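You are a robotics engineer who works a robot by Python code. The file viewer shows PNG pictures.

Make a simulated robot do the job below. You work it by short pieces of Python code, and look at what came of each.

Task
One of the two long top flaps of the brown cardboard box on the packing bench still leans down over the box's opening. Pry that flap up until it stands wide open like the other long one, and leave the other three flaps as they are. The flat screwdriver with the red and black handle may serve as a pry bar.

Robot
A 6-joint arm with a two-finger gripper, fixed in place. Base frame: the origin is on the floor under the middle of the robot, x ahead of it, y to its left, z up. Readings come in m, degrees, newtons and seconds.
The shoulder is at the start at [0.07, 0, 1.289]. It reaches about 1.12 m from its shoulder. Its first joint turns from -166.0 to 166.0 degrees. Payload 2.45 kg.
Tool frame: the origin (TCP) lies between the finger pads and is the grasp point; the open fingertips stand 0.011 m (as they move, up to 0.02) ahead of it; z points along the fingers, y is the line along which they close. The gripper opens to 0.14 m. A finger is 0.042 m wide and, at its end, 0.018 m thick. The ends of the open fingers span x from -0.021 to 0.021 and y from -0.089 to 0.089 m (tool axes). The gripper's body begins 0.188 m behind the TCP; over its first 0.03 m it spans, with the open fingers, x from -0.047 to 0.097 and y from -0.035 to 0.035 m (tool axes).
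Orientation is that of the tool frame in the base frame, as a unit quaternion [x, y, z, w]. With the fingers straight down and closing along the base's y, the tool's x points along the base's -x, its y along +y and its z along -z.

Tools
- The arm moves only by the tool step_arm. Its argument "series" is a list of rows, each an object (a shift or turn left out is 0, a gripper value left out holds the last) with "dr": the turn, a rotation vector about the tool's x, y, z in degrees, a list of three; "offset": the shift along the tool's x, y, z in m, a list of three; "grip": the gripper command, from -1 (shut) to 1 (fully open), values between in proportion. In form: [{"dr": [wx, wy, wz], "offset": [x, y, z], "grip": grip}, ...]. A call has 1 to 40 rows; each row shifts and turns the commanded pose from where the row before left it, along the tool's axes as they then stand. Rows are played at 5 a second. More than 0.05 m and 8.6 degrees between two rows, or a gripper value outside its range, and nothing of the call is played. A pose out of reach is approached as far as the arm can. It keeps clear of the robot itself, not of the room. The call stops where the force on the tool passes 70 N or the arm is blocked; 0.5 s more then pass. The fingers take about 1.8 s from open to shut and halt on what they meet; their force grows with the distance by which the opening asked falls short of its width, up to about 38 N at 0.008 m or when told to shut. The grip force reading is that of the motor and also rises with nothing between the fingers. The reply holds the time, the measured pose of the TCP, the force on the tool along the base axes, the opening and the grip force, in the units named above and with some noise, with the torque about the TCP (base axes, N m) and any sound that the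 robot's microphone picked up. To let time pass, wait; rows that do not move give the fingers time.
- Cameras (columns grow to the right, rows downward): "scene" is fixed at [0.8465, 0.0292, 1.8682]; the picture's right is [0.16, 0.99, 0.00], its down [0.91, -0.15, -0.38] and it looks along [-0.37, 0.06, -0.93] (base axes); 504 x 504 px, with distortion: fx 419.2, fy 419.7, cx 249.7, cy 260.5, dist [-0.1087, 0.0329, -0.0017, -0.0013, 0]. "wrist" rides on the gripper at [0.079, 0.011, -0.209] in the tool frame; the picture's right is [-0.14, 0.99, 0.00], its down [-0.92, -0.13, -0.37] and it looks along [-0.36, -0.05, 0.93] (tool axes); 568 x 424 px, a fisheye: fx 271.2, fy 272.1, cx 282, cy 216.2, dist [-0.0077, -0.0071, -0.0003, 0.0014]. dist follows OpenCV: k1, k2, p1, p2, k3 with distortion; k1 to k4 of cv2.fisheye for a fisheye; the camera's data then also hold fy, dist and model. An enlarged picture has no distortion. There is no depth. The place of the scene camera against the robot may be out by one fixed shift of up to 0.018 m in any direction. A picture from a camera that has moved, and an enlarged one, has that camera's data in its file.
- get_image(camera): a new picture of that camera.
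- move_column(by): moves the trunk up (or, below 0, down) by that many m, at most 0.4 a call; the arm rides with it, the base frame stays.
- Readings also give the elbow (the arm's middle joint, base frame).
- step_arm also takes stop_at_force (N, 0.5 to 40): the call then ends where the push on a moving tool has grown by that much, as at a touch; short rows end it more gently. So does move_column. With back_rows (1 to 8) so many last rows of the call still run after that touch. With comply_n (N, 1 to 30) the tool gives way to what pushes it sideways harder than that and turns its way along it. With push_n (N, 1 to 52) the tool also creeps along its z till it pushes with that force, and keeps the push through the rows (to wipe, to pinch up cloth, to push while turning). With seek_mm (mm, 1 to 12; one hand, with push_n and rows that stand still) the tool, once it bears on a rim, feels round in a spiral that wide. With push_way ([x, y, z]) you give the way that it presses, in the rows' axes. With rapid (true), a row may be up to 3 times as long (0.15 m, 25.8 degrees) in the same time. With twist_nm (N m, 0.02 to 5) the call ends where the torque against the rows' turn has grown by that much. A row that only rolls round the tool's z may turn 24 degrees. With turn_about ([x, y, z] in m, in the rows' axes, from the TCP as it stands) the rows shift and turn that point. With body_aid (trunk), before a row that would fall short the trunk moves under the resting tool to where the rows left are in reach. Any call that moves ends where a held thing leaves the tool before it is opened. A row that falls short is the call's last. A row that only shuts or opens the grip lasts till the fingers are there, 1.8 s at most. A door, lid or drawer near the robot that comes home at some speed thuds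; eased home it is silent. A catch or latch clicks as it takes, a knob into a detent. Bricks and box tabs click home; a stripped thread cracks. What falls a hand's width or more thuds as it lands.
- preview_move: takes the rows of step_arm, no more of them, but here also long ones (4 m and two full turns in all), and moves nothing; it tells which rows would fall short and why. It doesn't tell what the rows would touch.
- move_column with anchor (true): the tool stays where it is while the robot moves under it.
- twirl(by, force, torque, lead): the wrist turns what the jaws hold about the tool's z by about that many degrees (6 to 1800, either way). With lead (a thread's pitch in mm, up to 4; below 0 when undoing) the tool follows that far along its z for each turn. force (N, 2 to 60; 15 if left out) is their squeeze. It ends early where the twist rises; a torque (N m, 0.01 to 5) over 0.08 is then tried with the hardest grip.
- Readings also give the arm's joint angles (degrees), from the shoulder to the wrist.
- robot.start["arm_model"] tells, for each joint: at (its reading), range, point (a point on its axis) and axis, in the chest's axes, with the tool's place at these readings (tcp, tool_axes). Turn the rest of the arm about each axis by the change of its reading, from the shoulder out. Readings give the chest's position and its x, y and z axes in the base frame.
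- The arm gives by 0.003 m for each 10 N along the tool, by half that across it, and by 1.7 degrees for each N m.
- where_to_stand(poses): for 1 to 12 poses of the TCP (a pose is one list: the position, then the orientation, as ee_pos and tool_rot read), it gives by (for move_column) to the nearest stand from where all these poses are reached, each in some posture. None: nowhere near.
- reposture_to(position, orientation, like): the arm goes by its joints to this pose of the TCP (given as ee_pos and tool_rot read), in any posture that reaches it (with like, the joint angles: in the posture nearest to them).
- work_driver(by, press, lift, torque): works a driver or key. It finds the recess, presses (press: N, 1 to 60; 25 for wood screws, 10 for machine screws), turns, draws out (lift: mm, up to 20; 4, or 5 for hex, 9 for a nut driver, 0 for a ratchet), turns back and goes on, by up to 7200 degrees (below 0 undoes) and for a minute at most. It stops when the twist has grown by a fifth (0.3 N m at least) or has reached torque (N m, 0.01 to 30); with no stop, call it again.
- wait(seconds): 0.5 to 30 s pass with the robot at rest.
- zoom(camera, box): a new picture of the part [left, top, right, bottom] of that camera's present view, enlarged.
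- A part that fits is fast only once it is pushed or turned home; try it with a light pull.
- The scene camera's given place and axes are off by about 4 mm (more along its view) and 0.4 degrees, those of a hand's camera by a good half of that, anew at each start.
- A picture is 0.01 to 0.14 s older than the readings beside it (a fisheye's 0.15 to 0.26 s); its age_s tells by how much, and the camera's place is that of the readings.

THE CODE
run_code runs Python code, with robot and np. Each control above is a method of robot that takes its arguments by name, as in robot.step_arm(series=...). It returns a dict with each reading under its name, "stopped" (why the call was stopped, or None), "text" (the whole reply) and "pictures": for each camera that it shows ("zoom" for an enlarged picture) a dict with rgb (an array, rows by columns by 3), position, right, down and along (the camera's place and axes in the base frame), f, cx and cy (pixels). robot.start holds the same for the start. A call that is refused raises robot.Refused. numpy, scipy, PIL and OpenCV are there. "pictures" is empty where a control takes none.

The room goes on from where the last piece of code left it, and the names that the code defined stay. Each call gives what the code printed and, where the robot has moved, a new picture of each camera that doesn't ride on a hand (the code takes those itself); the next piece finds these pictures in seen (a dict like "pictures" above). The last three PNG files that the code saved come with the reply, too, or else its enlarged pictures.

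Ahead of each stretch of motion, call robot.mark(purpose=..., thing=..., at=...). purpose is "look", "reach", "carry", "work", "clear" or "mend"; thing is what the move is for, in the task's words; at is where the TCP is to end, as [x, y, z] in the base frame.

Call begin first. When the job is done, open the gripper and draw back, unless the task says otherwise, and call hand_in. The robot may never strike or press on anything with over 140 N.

Request:
begin()

```text
The code runs in /workdir/runs/start0.
time_s: 0.0
ee_pos: [0.5423, -0.2144, 1.2841]
tool_rot: [0.0, 1.0, 0.0, 0.0]
ft_force: [0.4, 0.3, -0.5]
torque: [-0.03, 0.0, 0.0]
opening: 0.14
grasp_force: 0.1
joint angles: [24.4, 14.1, 0.0, 93.7, 0.0, 72.1, -24.4]
elbow: [0.1985, -0.0572, 1.6829]
trunk travel left (down, up): [-0.099, 0.131]
chest position: [0.0397, -0.0, 1.2875]
chest axes: [[1.0, -0.0004, 0.0], [0.0004, 1.0, 0.0], [0.0, 0.0, 1.0]]
at 0 s; pictures: scene
```

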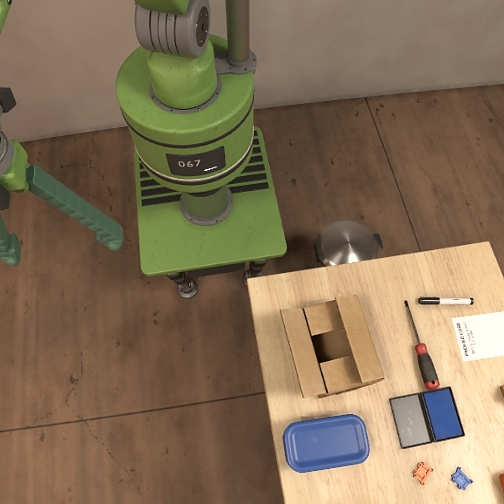

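```python
print(robot.start.keys())
print(robot.start['arm_model'])
print({k:(v if k!='rgb' else v.shape) for k,v in robot.start['pictures']['scene'].items()})
from PIL import Image
r=robot.zoom(camera='scene',box=[270,280,400,410]); z1=r['pictures']['zoom']; print(r['text']); print({k:(v if k!='rgb' else v.shape) for k,v in z1.items()})
Image.fromarray(z1['rgb']).save('z1.png')
r=robot.zoom(camera='scene',box=[360,280,480,400]); z2=r['pictures']['zoom']
Image.fromarray(z2['rgb']).save('z2.png')
r=robot.get_image(camera='wrist'); w0=r['pictures']['wrist']; print({k:(v if k!='rgb' else v.shape) for k,v in w0.items()})
Image.fromarray(w0['rgb']).save('w0.png')
```

```text
dict_keys(['stopped', 'text', 'time_s', 'ee_pos', 'tool_rot', 'ft_force', 'torque', 'opening', 'grasp_force', 'joint angles', 'elbow', 'trunk travel left (down, up)', 'chest position', 'chest axes', 'pictures', 'arm_model'])
{'at': [24.42, 14.14, 0.0, 93.72, 0.0, 72.14, -24.4], 'range': [[-164.0, 164.0], [-84.0, 118.0], [0.0, 0.0], [2.0, 147.0], [-164.0, 164.0], [-115.0, 115.0], [-172.0, 172.0]], 'point': [[0.03, 0.0, -0.175], [0.03, 0.0, 0.0], [0.0578, -0.0126, 0.121], [0.1579, -0.0581, 0.3936], [0.2756, -0.1115, 0.3941], [0.5019, -0.2143, 0.314], [0.5019, -0.2143, 0.244]], 'axis': [[0.0, 0.0, -1.0], [0.4135, 0.9105, 0.0], [0.0, 0.0, 0.0], [0.4135, 0.9105, 0.0], [0.8666, -0.3935, -0.3067], [0.4134, 0.9105, 0.0], [0.0, 0.0, -1.0]], 'slides': [False, False, False, False, False, False, False], 'tcp': [0.5018, -0.2143, -0.006], 'tool_axes': [[-1.0, 0.0004, 0.0], [0.0004, 1.0, 0.0], [0.0, 0.0, -1.0]]}
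{'position': array([0.8465, 0.0292, 1.8682]), 'right': array([0.163 , 0.9866, 0.    ]), 'down': array([ 0.9129, -0.1508, -0.3794]), 'along': array([-0.3743,  0.0618, -0.9252]), 'f': 419.2, 'cx': 249.7, 'cy': 260.5, 'fy': 419.7, 'dist': array([-0.1087,  0.0329, -0.0017, -0.0013,  0.    ]), 'model': 'radial', 'age_s': 0.02, 'rgb': (504, 504, 3)}
3.74 times; it has an f, cx and cy of its own
{'position': array([0.8465, 0.0292, 1.8682]), 'right': array([0.163 , 0.9866, 0.    ]), 'down': array([ 0.9129, -0.1508, -0.3794]), 'along': array([-0.3743,  0.0618, -0.9252]), 'f': 1568.1, 'cx': -76.0, 'cy': -72.8, 'age_s': 0.02, 'rgb': (504, 504, 3)}
{'position': array([ 0.4646, -0.2034,  1.4921]), 'right': array([0.1386, 0.9904, 0.0016]), 'down': array([ 0.9205, -0.1293,  0.3689]), 'along': array([ 0.3655, -0.0496, -0.9295]), 'f': 271.2, 'cx': 282.0, 'cy': 216.2, 'fy': 272.1, 'dist': array([-0.0077, -0.0071, -0.0003,  0.0014]), 'model': 'fisheye', 'age_s': 0.182, 'rgb': (424, 568, 3)}
at 0 s; pictures: z1.png, z2.png, w0.png
```

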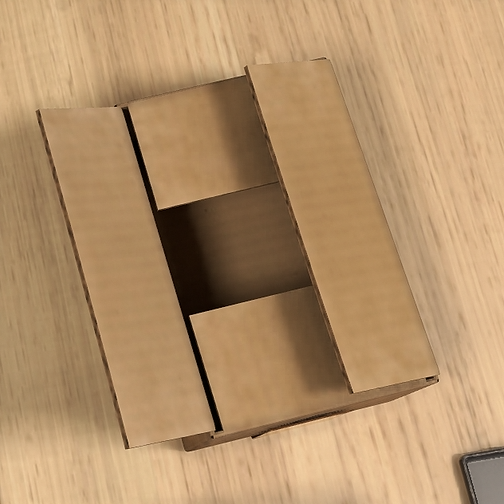

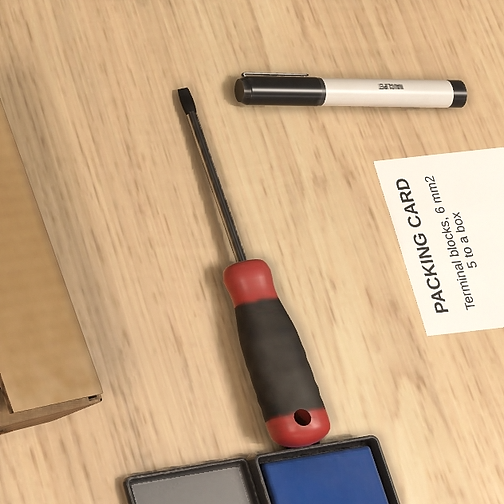

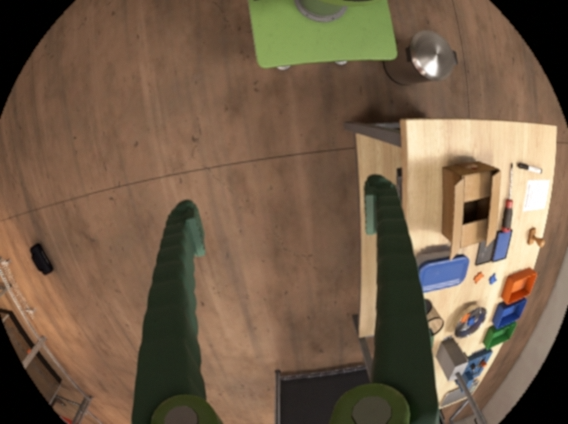

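```python
def info(p): return {k:(v if k!='rgb' else v.shape) for k,v in p.items()}
def save(p,n,s=1):
    im=Image.fromarray(p['rgb'])
    if s!=1: im=im.resize((int(im.width*s),int(im.height*s)),Image.BICUBIC)
    im.save(n)
r=robot.zoom(camera='wrist',box=[420,150,540,270]); wz1=r['pictures']['zoom']; print(r['text'],info(wz1))
r=robot.zoom(camera='wrist',box=[385,100,565,280]); wz2=r['pictures']['zoom']; print(r['text'],info(wz2))
save(wz1,'wz1.png',2); save(wz2,'wz2.png',2); save(z1,'z1.png',2)
```

```text
2.24 times; it has an f, cx and cy of its own {'position': array([ 0.4646, -0.2034,  1.4921]), 'right': array([0.1386, 0.9904, 0.0016]), 'down': array([ 0.9205, -0.1293,  0.3689]), 'along': array([ 0.3655, -0.0496, -0.9295]), 'f': 608.0, 'cx': -340.3, 'cy': 306.8, 'age_s': 0.182, 'rgb': (568, 568, 3)}
0.82 times; it has an f, cx and cy of its own {'position': array([ 0.4646, -0.2034,  1.4921]), 'right': array([0.1386, 0.9904, 0.0016]), 'down': array([ 0.9205, -0.1293,  0.3689]), 'along': array([ 0.3655, -0.0496, -0.9295]), 'f': 221.6, 'cx': 92.5, 'cy': 475.1, 'age_s': 0.182, 'rgb': (568, 568, 3)}
at 0 s; pictures: wz1.png, wz2.png, z1.png
```

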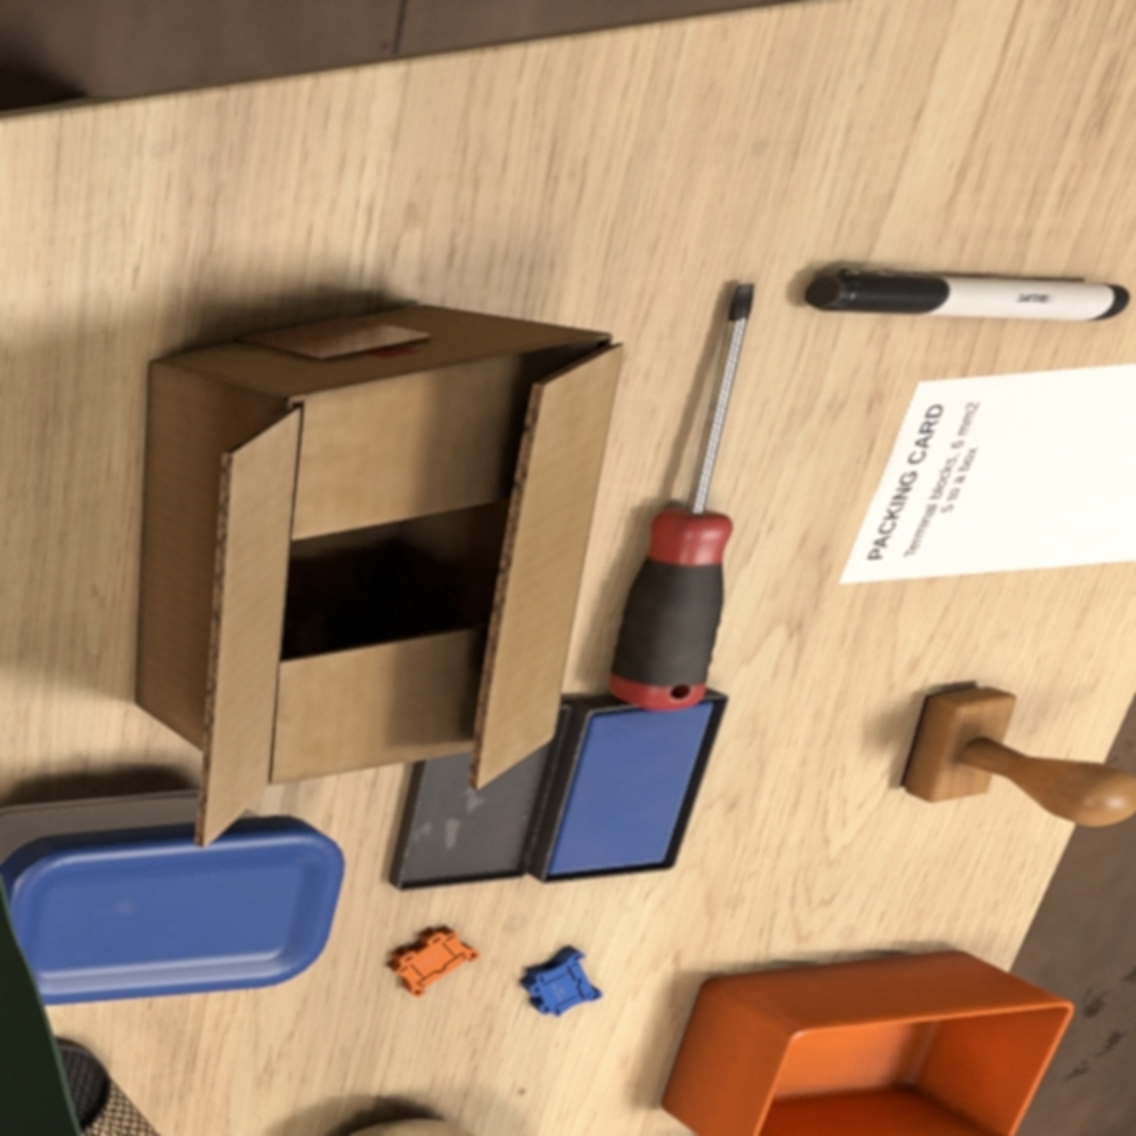

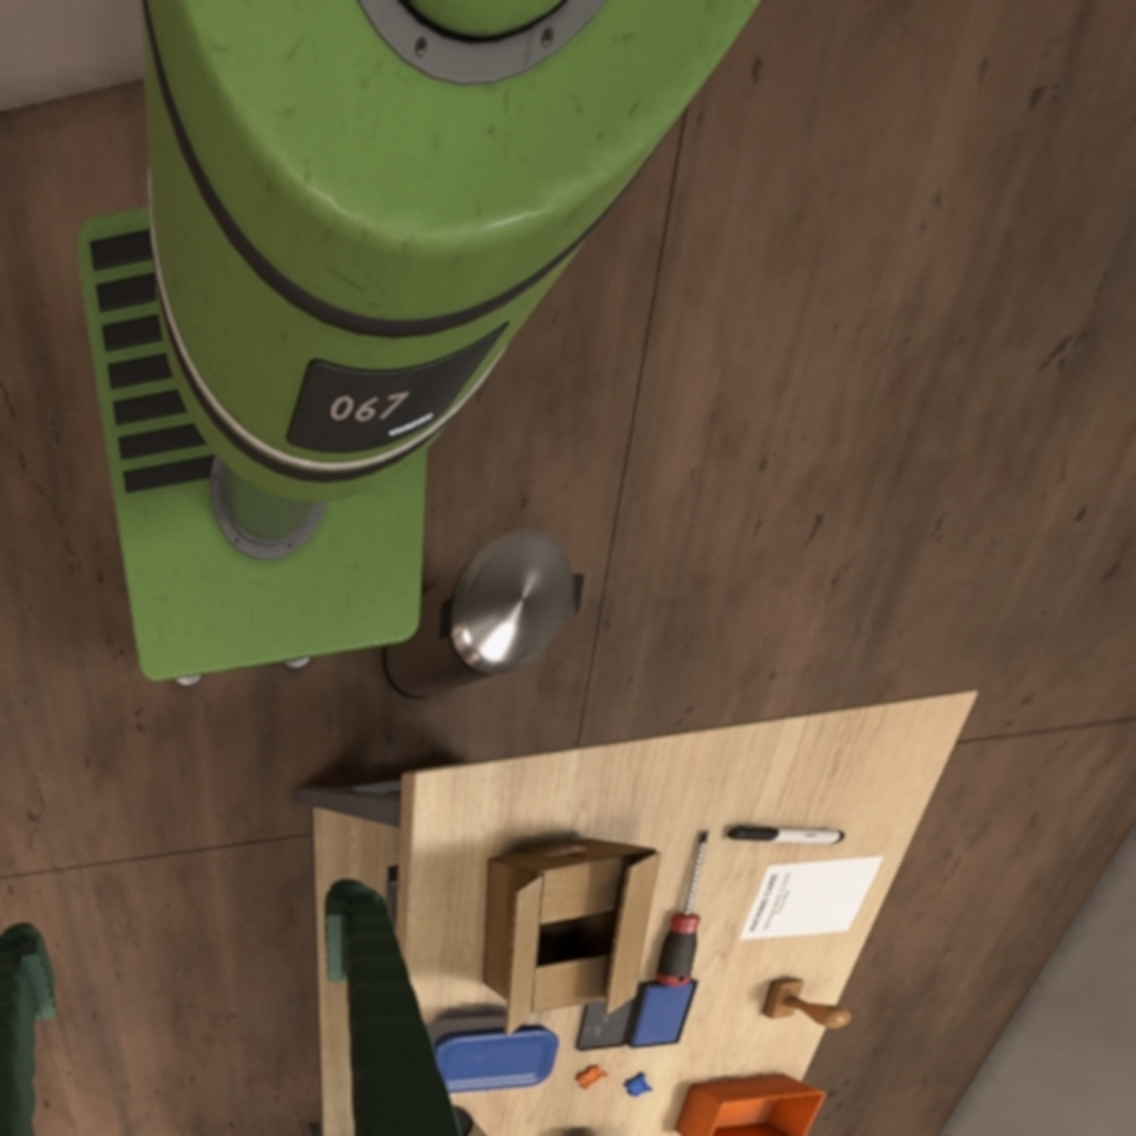

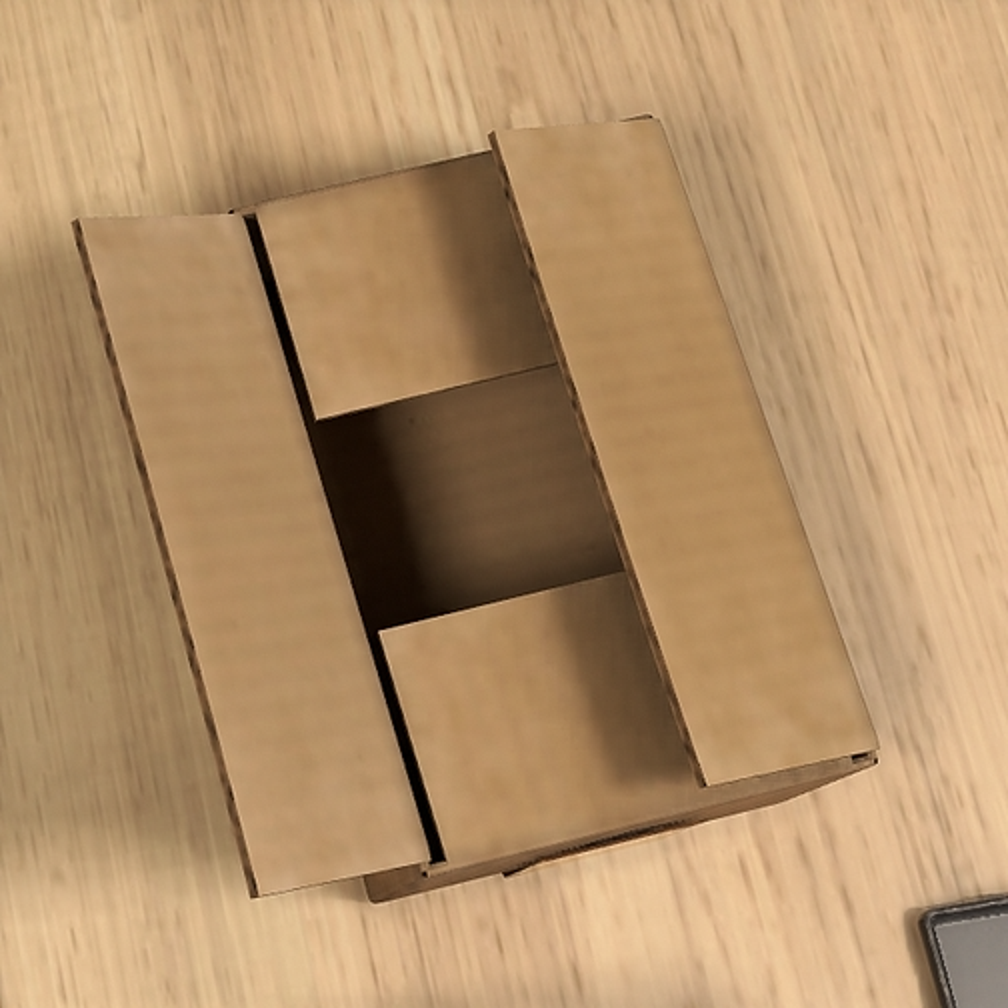

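```python
def ray(p,u,v,s=1):
    u=(u+0.5)/s-0.5; v=(v+0.5)/s-0.5
    d=p['right']*(u-p['cx'])/p['f']+p['down']*(v-p['cy'])/p.get('fy',p['f'])+p['along']
    return np.array(p['position']),d/np.linalg.norm(d)
def tri(*rays):
    A=np.zeros((3,3));b=np.zeros(3)
    for o,d in rays:
        M=np.eye(3)-np.outer(d,d);A+=M;b+=M@o
    x=np.linalg.solve(A,b)
    return x,[float(np.linalg.norm((np.eye(3)-np.outer(d,d))@(x-o))) for o,d in rays]
def onz(r,z):
    o,d=r; return o+d*(z-o[2])/d[2]
np.set_printoptions(precision=4,suppress=True)
pts={'openflap tip near':((77,220),(228,453)),'openflap tip far':((254,896),(200,846)),
'lean tip near':((494,131),(535,383)),'lean tip far':((705,786),(476,788)),
'lean hinge near':((660,119),(622,345)),'lean hinge far':((878,748),(556,737)),
'corner -y near':((232,211),(291,399)),'corner -y far':((424,876),(270,783)),
'corner +y near':((651,115),(611,334)),
'short near tip':((316,420),(293,540)),'short far tip':((380,631),(281,661)),
}
for k,(a,b) in pts.items():
    x,e=tri(ray(z1,*a,2),ray(wz1,*b,2)); print(k,x,np.round(e,4))
pts={'sd tip':((183,89),(744,284)),'sd neck':((242,261),(697,512)),'sd hole':((302,417),(681,691)),'card c1':((374,161),(919,381)),'card c2':((426,336),(840,583))}
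for k,(a,b) in pts.items():
    x,e=tri(ray(z2,*a,1),ray(wz1,*b,2)); print(k,x,np.round(e,4))
```

```text
openflap tip near [0.6267 0.1285 1.0343] [0.0008 0.0008]
openflap tip far [0.8068 0.1396 1.0343] [0.0001 0.0001]
lean tip near [0.6182 0.2499 1.0242] [0.0011 0.0011]
lean tip far [0.799  0.2613 1.0266] [0.0002 0.0002]
lean hinge near [0.6155 0.3049 0.9993] [0.0009 0.0009]
lean hinge far [0.7953 0.317  1.001 ] [0.0002 0.0002]
corner -y near [0.6209 0.178  0.9965] [0.0001 0.0001]
corner -y far [0.8055 0.1923 0.9975] [0.0029 0.0029]
corner +y near [0.6122 0.3046 0.9939] [0.0005 0.0005]
short near tip [0.6838 0.1885 0.9961] [0.0002 0.0002]
short far tip [0.7429 0.1936 0.9938] [0. 0.]
sd tip [0.623  0.4494 0.9064] [0. 0.]
sd neck [0.7318 0.4471 0.9164] [0.0002 0.0002]
sd hole [0.822  0.4451 0.9338] [0.0002 0.0002]
card c1 [0.6845 0.5526 0.9014] [0.0002 0.0002]
card c2 [0.7891 0.5458 0.9026] [0.0006 0.0006]
at 0 s; pictures: none, as the robot has not moved
```

```python
from scipy.spatial.transform import Rotation as Rot, Slerp
R0=Rot.from_quat([0,1,0,0])
def ori(lean=0,yaw=0,roll=0):
    # lean>0: fingers point toward +x ; roll>0: fingers point toward +y ; yaw about base z
    return Rot.from_euler('z',yaw,degrees=True)*Rot.from_euler('x',roll,degrees=True)*Rot.from_euler('y',-lean,degrees=True)*R0
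print(ori(18,0,10).as_matrix())
def rows_from(poses,p,R,grips=None):
    rows=[]
    for i,(q,Q) in enumerate(poses):
        row={'offset':[float(v) for v in R.inv().apply(np.array(q)-p)],'dr':[float(v) for v in (R.inv()*Q).as_rotvec(degrees=True)]}
        if grips is not None and grips[i] is not None: row['grip']=float(grips[i])
        rows.append(row); p=np.array(q);R=Q
    return rows
cp=np.array(robot.start['ee_pos']); cR=Rot.from_quat(robot.start['tool_rot'])
for a in (14,18,22):
    poses=[([0.75,0.446,1.04],ori(a,-1)),([0.787,0.446,0.928],ori(a,-1)),([0.80,0.44,1.07],ori(a,-1)),([0.875,0.24,1.07],ori(a-4,3.6)),([0.875,0.24,1.01],ori(a-4,3.6)),([0.87,0.32,1.05],ori(a-4,3.6,10)),([0.87,0.375,1.0],ori(a-4,3.6,20))]
    print(a,robot.preview_move(series=rows_from(poses,cp,cR))['text'])
r=robot.zoom(camera='scene',box=[395,330,465,400]); z3=r['pictures']['zoom']; save(z3,'z3.png',2)
r=robot.zoom(camera='scene',box=[270,360,410,500]); z4=r['pictures']['zoom']; save(z4,'z4.png',2)
save(z2,'z2.png',2)
```

```text
[[-0.9511  0.      0.309 ]
 [ 0.0537  0.9848  0.1651]
 [-0.3043  0.1736 -0.9366]]
14 every row is in reach
18 every row is in reach
22 every row is in reach
at 0 s; pictures: scene, z3.png, z4.png, z2.png
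```

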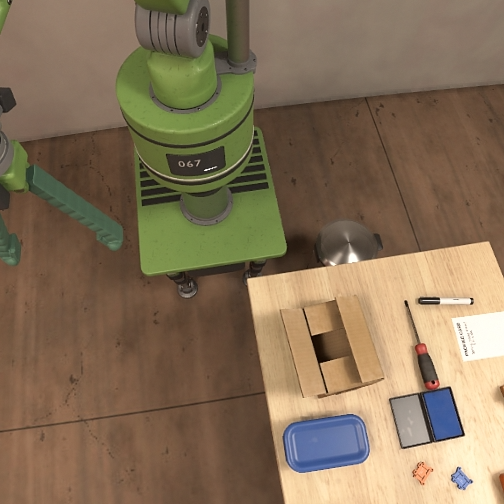

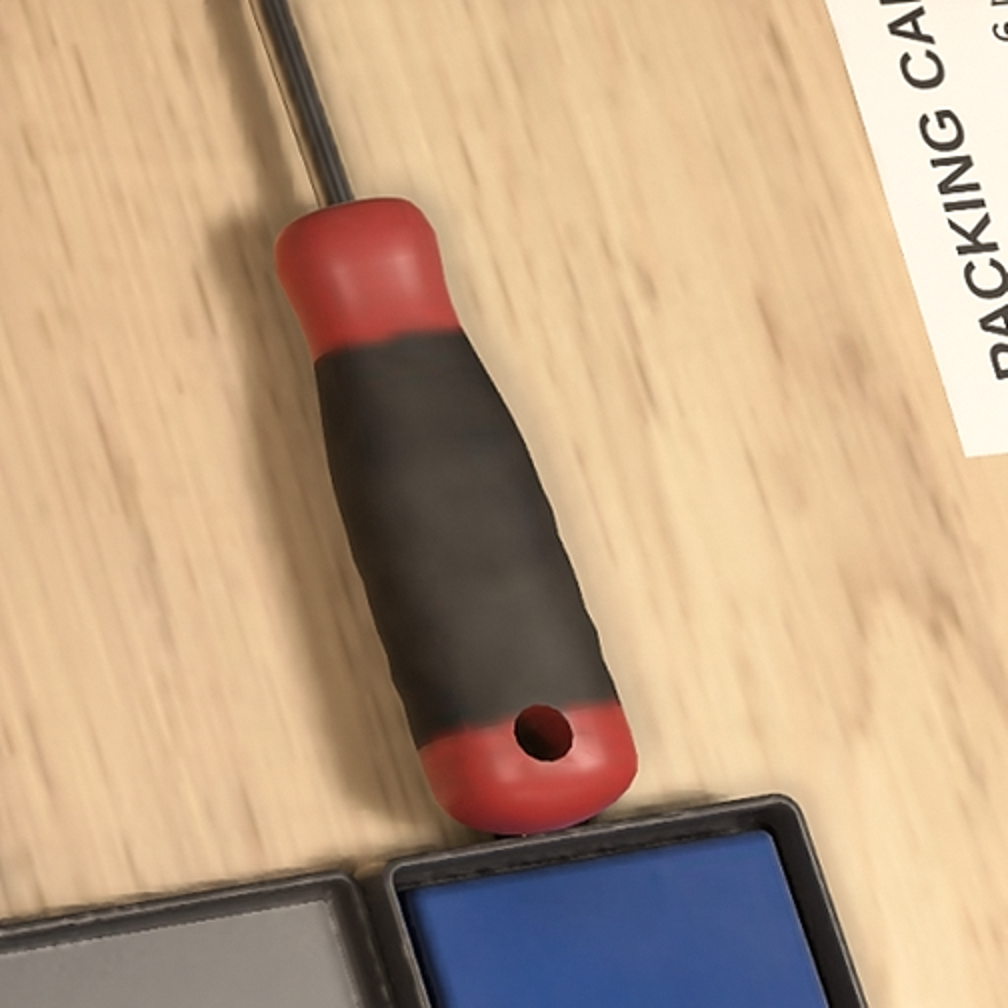

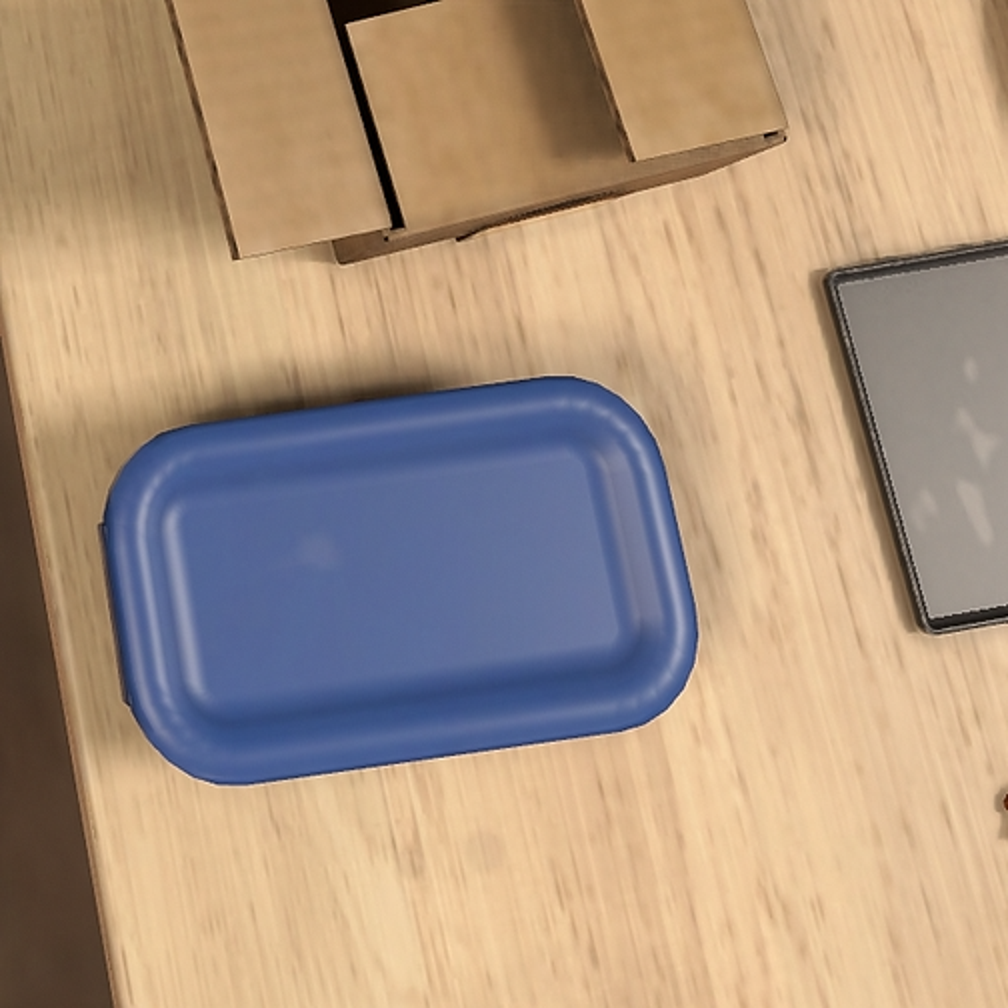

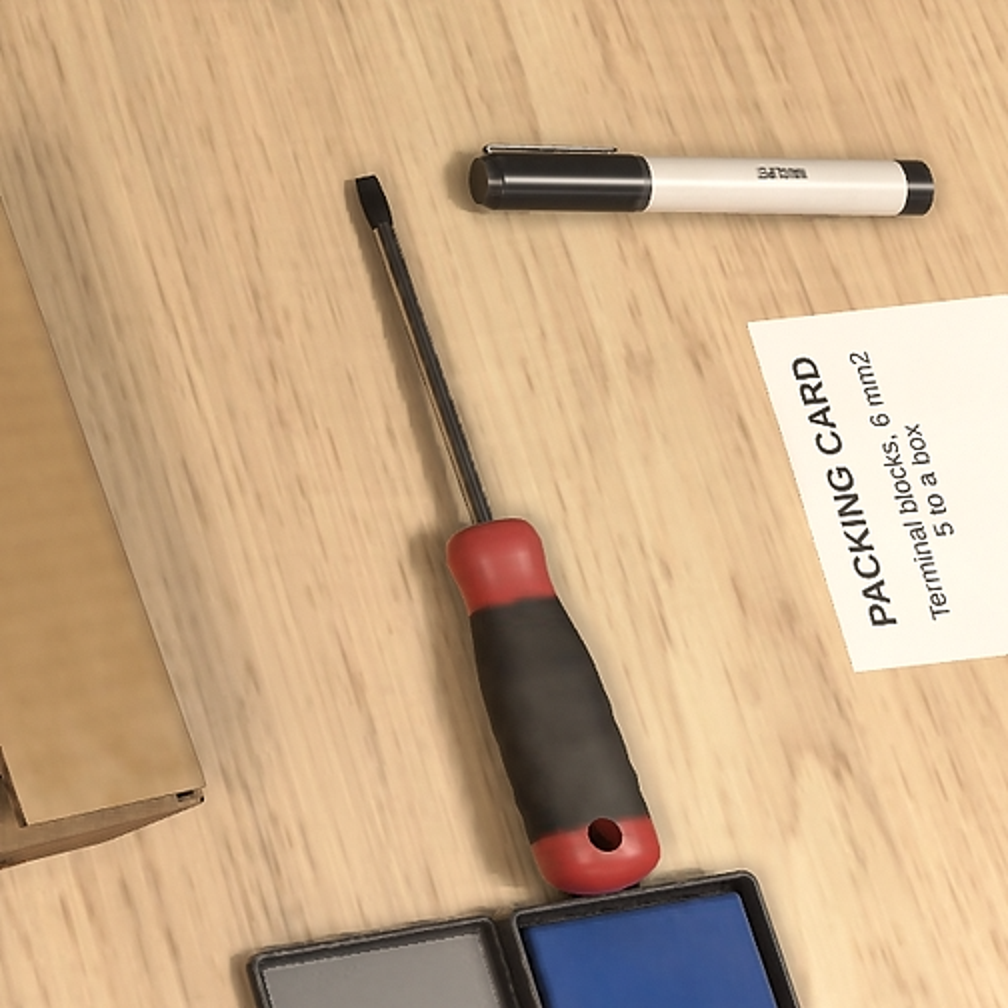

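```python
for uv in [(342,203),(277,270),(437,232),(345,540),(538,485),(388,675),(592,620),(420,765),(628,715),(548,832),(400,860),(790,795)]:
    print(uv,onz(ray(z3,*uv,2),0.918))
print('lid',tri(ray(z4,640,415,2),ray(wz1,333,832,2)),tri(ray(z4,672,705,2),ray(wz1,305,965,2)))
print('box bottom far -y',onz(ray(z4,340,263,2),0.902), onz(ray(wz1,137,702,2),0.902), onz(ray(wz1,150,362,2),0.902), onz(ray(wz1,420,306,2),0.902))
for uv in [(105,530),(200,425),(570,377),(697,640),(230,785)]: print(onz(ray(z4,*uv,2),0.955))
r=robot.zoom(camera='wrist',box=[410,240,520,350]); wz3=r['pictures']['zoom']; save(wz3,'wz3.png',2)
```

```text
(342, 203) [0.7318 0.447  0.918 ]
(277, 270) [0.741  0.4323 0.918 ]
(437, 232) [0.7393 0.4615 0.918 ]
(345, 540) [0.7863 0.4295 0.918 ]
(538, 485) [0.7829 0.4645 0.918 ]
(388, 675) [0.8086 0.4295 0.918 ]
(592, 620) [0.8057 0.4661 0.918 ]
(420, 765) [0.8234 0.4301 0.918 ]
(628, 715) [0.8213 0.4669 0.918 ]
(548, 832) [0.837  0.4476 0.918 ]
(400, 860) [0.8373 0.422  0.918 ]
(790, 795) [0.8379 0.4891 0.918 ]
lid (array([0.8672, 0.2639, 0.9555]), [0.0011472451987483293, 0.0011472451987484156]) (array([0.9436, 0.252 , 0.9649]), [0.00404974923141631, 0.004049749231416337])
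box bottom far -y [0.8075 0.1911 0.902 ] [0.8083 0.1935 0.902 ] [0.6227 0.1802 0.902 ] [0.6134 0.3045 0.902 ]
[0.873  0.0947 0.955 ]
[0.8487 0.1292 0.955 ]
[0.8538 0.2447 0.955 ]
[0.9314 0.2632 0.955 ]
[0.9464 0.1176 0.955 ]
at 0 s; pictures: wz3.png
```

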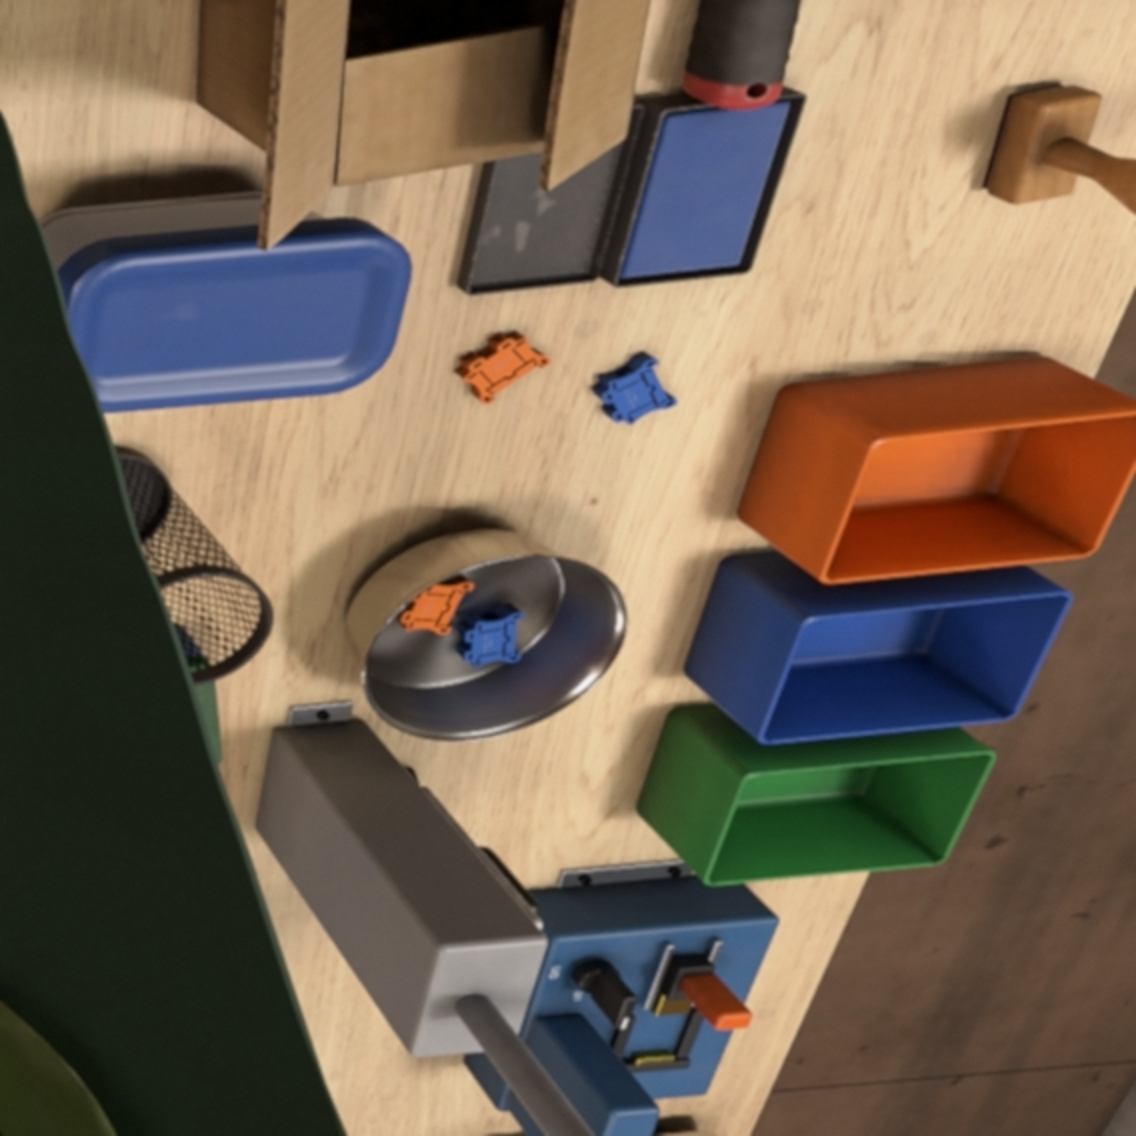

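```python
from scipy.interpolate import BSpline
def ease(n,ramp=2):
    w=np.ones(n)
    for i in range(n):
        w[i]=min(1,(i+1)/(ramp+1),(n-i)/(ramp+1))
    return np.cumsum(w)/w.sum()
def curve(ctrl,Ra,Rb,step=0.04,ramp=2,rot_span=(0,1)):
    ctrl=np.array(ctrl,float);k=min(2,len(ctrl)-1)
    t=np.r_[[0]*k,np.linspace(0,1,len(ctrl)-k+1),[1]*k]
    P=BSpline(t,ctrl,k)(np.linspace(0,1,600))
    s=np.r_[0,np.cumsum(np.linalg.norm(np.diff(P,axis=0),axis=1))];L=s[-1]
    ang=np.degrees((Ra.inv()*Rb).magnitude())/(rot_span[1]-rot_span[0])
    n=1
    while True:
        e=ease(n,ramp);m=np.diff(np.r_[0,e]).max()
        if m*L<=step and m*ang<=7: break
        n+=1
    sl=Slerp([0,1],Rot.concatenate([Ra,Rb]))
    return [(np.array([np.interp(f*L,s,P[:,j]) for j in range(3)]),sl(float(np.clip((f-rot_span[0])/(rot_span[1]-rot_span[0]),0,1)))) for f in e]
def play(poses,grips=None,**kw):
    global cp,cR,last
    rows=rows_from(poses,cp,cR,grips)
    r=robot.step_arm(series=rows,**kw); last=r
    if r['stopped']:
        cp=np.array(r['ee_pos']);cR=Rot.from_quat(r['tool_rot'])
    else:
        cp=np.array(poses[-1][0]);cR=poses[-1][1]
    print(r['text']);print('rows',len(rows),'err',np.array(r['ee_pos'])-poses[-1][0],(Rot.from_quat(r['tool_rot'])*poses[-1][1].inv()).as_rotvec(degrees=True))
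    return r
Rg=ori(17,-0.5); G=np.array([0.787,0.4465,0.927]); zg=Rg.apply([0,0,1])
pre=G-0.10*zg
poses=curve([cp,[0.69,0.30,1.22],pre-0.06*zg,pre],cR,Rg,step=0.048,rot_span=(0,0.85))
for p,_ in poses: print(p)
robot.mark(purpose='reach',thing='flat screwdriver with the red and black handle',at=G.tolist())
r=play(poses,list(np.linspace(1,0,len(poses)+1)[1:]))
w1=robot.get_image(camera='wrist')['pictures']['wrist']; save(w1,'w1.png',2)
```

```text
[ 0.5465 -0.1997  1.2822]
[ 0.555  -0.1702  1.2785]
[ 0.5677 -0.126   1.2726]
[ 0.5804 -0.0818  1.2664]
[ 0.5932 -0.0377  1.26  ]
[0.6059 0.0063 1.2531]
[0.6187 0.0503 1.2458]
[0.6314 0.0942 1.238 ]
[0.6442 0.138  1.2296]
[0.6569 0.1816 1.2204]
[0.6697 0.2249 1.2101]
[0.6825 0.2679 1.1983]
[0.6952 0.3102 1.1842]
[0.7078 0.3509 1.1659]
[0.7194 0.3857 1.1379]
[0.7313 0.4148 1.104 ]
[0.7441 0.4373 1.0656]
[0.7532 0.4456 1.0373]
[0.7578 0.4468 1.0226]
time_s: 4.2
ee_pos: [0.7556, 0.4477, 1.0207]
tool_rot: [0.006, 0.989, -0.003, 0.148]
ft_force: [-0.1, -0.4, 0.8]
torque: [0.04, -0.02, 0.0]
opening: 0.0694
grasp_force: 0.0
joint angles: [-37.1, 60.5, 0.0, 55.5, -13.5, 51.4, 45.1]
elbow: [0.3715, 0.2312, 1.4587]
joints allow a turn about the tool's z of: [120.0, -210.0]
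trunk travel left (down, up): [-0.099, 0.131]
chest position: [0.0397, 0.0001, 1.2875]
chest axes: [[1.0, 0.0001, 0.0], [-0.0001, 1.0, -0.0001], [0.0, 0.0001, 1.0]]
rows 19 err [-0.0022  0.0009 -0.0019] [-0.2385 -0.0208 -0.2308]
at 4 s; pictures: scene, w1.png
```

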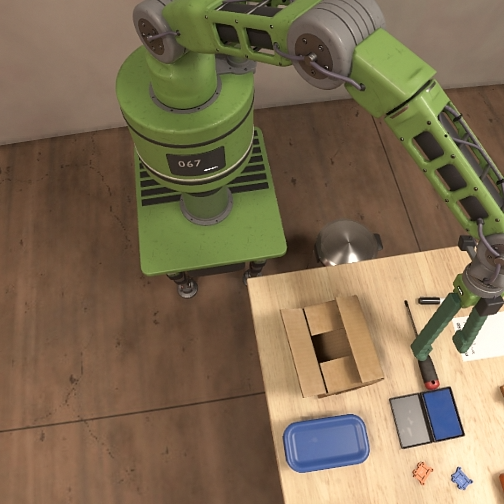

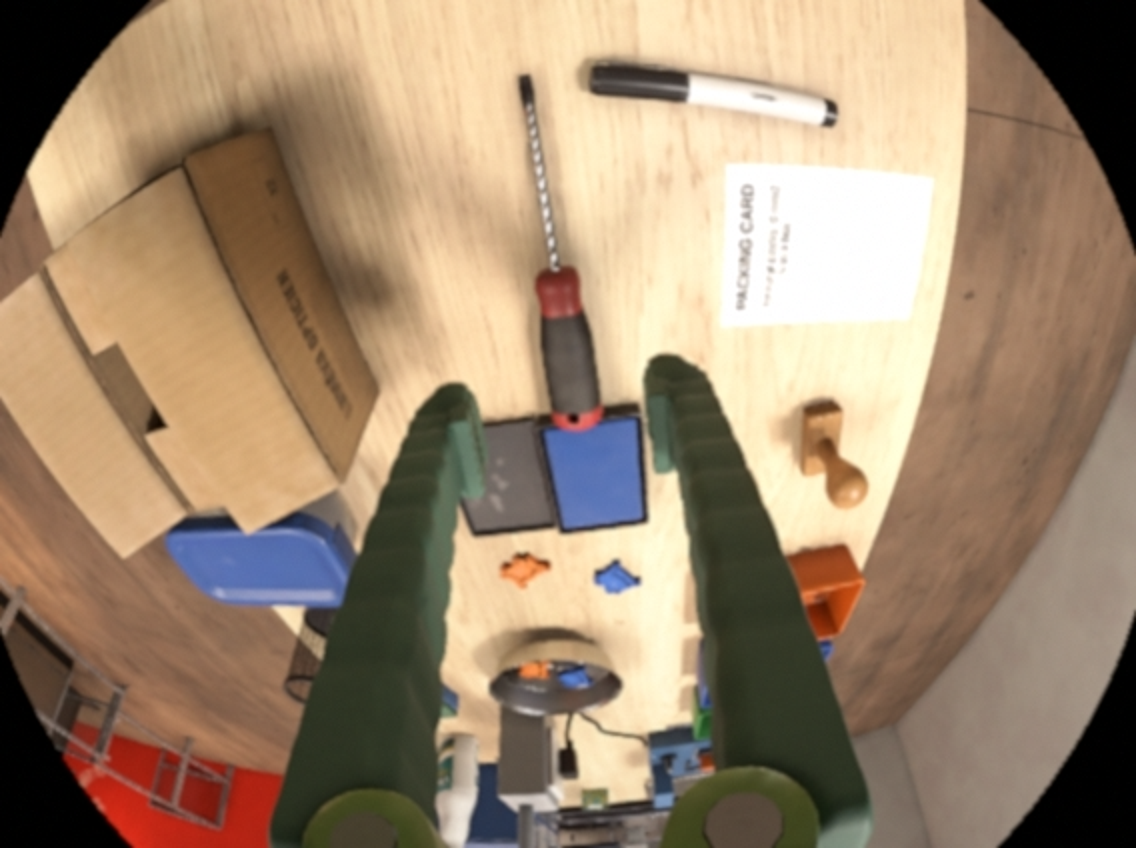

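```python
def zoom(cam,box,name=None,s=2):
    p=robot.zoom(camera=cam,box=box)['pictures']['zoom']
    if name: save(p,name,s)
    return p
wa=zoom('wrist',[185,25,385,225],'wa.png'); wb=zoom('wrist',[50,90,200,240],'wb.png'); sa=zoom('scene',[395,290,495,390],'sa.png')
print(info(wa),info(wb))
```

```text
{'position': array([0.6217, 0.4613, 1.198 ]), 'right': array([0.1428, 0.9891, 0.0356]), 'down': array([ 0.7718, -0.1337,  0.6217]), 'along': array([ 0.6197, -0.0614, -0.7825]), 'f': 593.7, 'cx': 274.1, 'cy': 545.4, 'age_s': 0.168, 'rgb': (568, 568, 3)} {'position': array([0.6217, 0.4613, 1.198 ]), 'right': array([0.1428, 0.9891, 0.0356]), 'down': array([ 0.7718, -0.1337,  0.6217]), 'along': array([ 0.6197, -0.0614, -0.7825]), 'f': 559.2, 'cx': 742.8, 'cy': 451.7, 'age_s': 0.168, 'rgb': (568, 568, 3)}
at 4 s; pictures: wa.png, wb.png, sa.png
```

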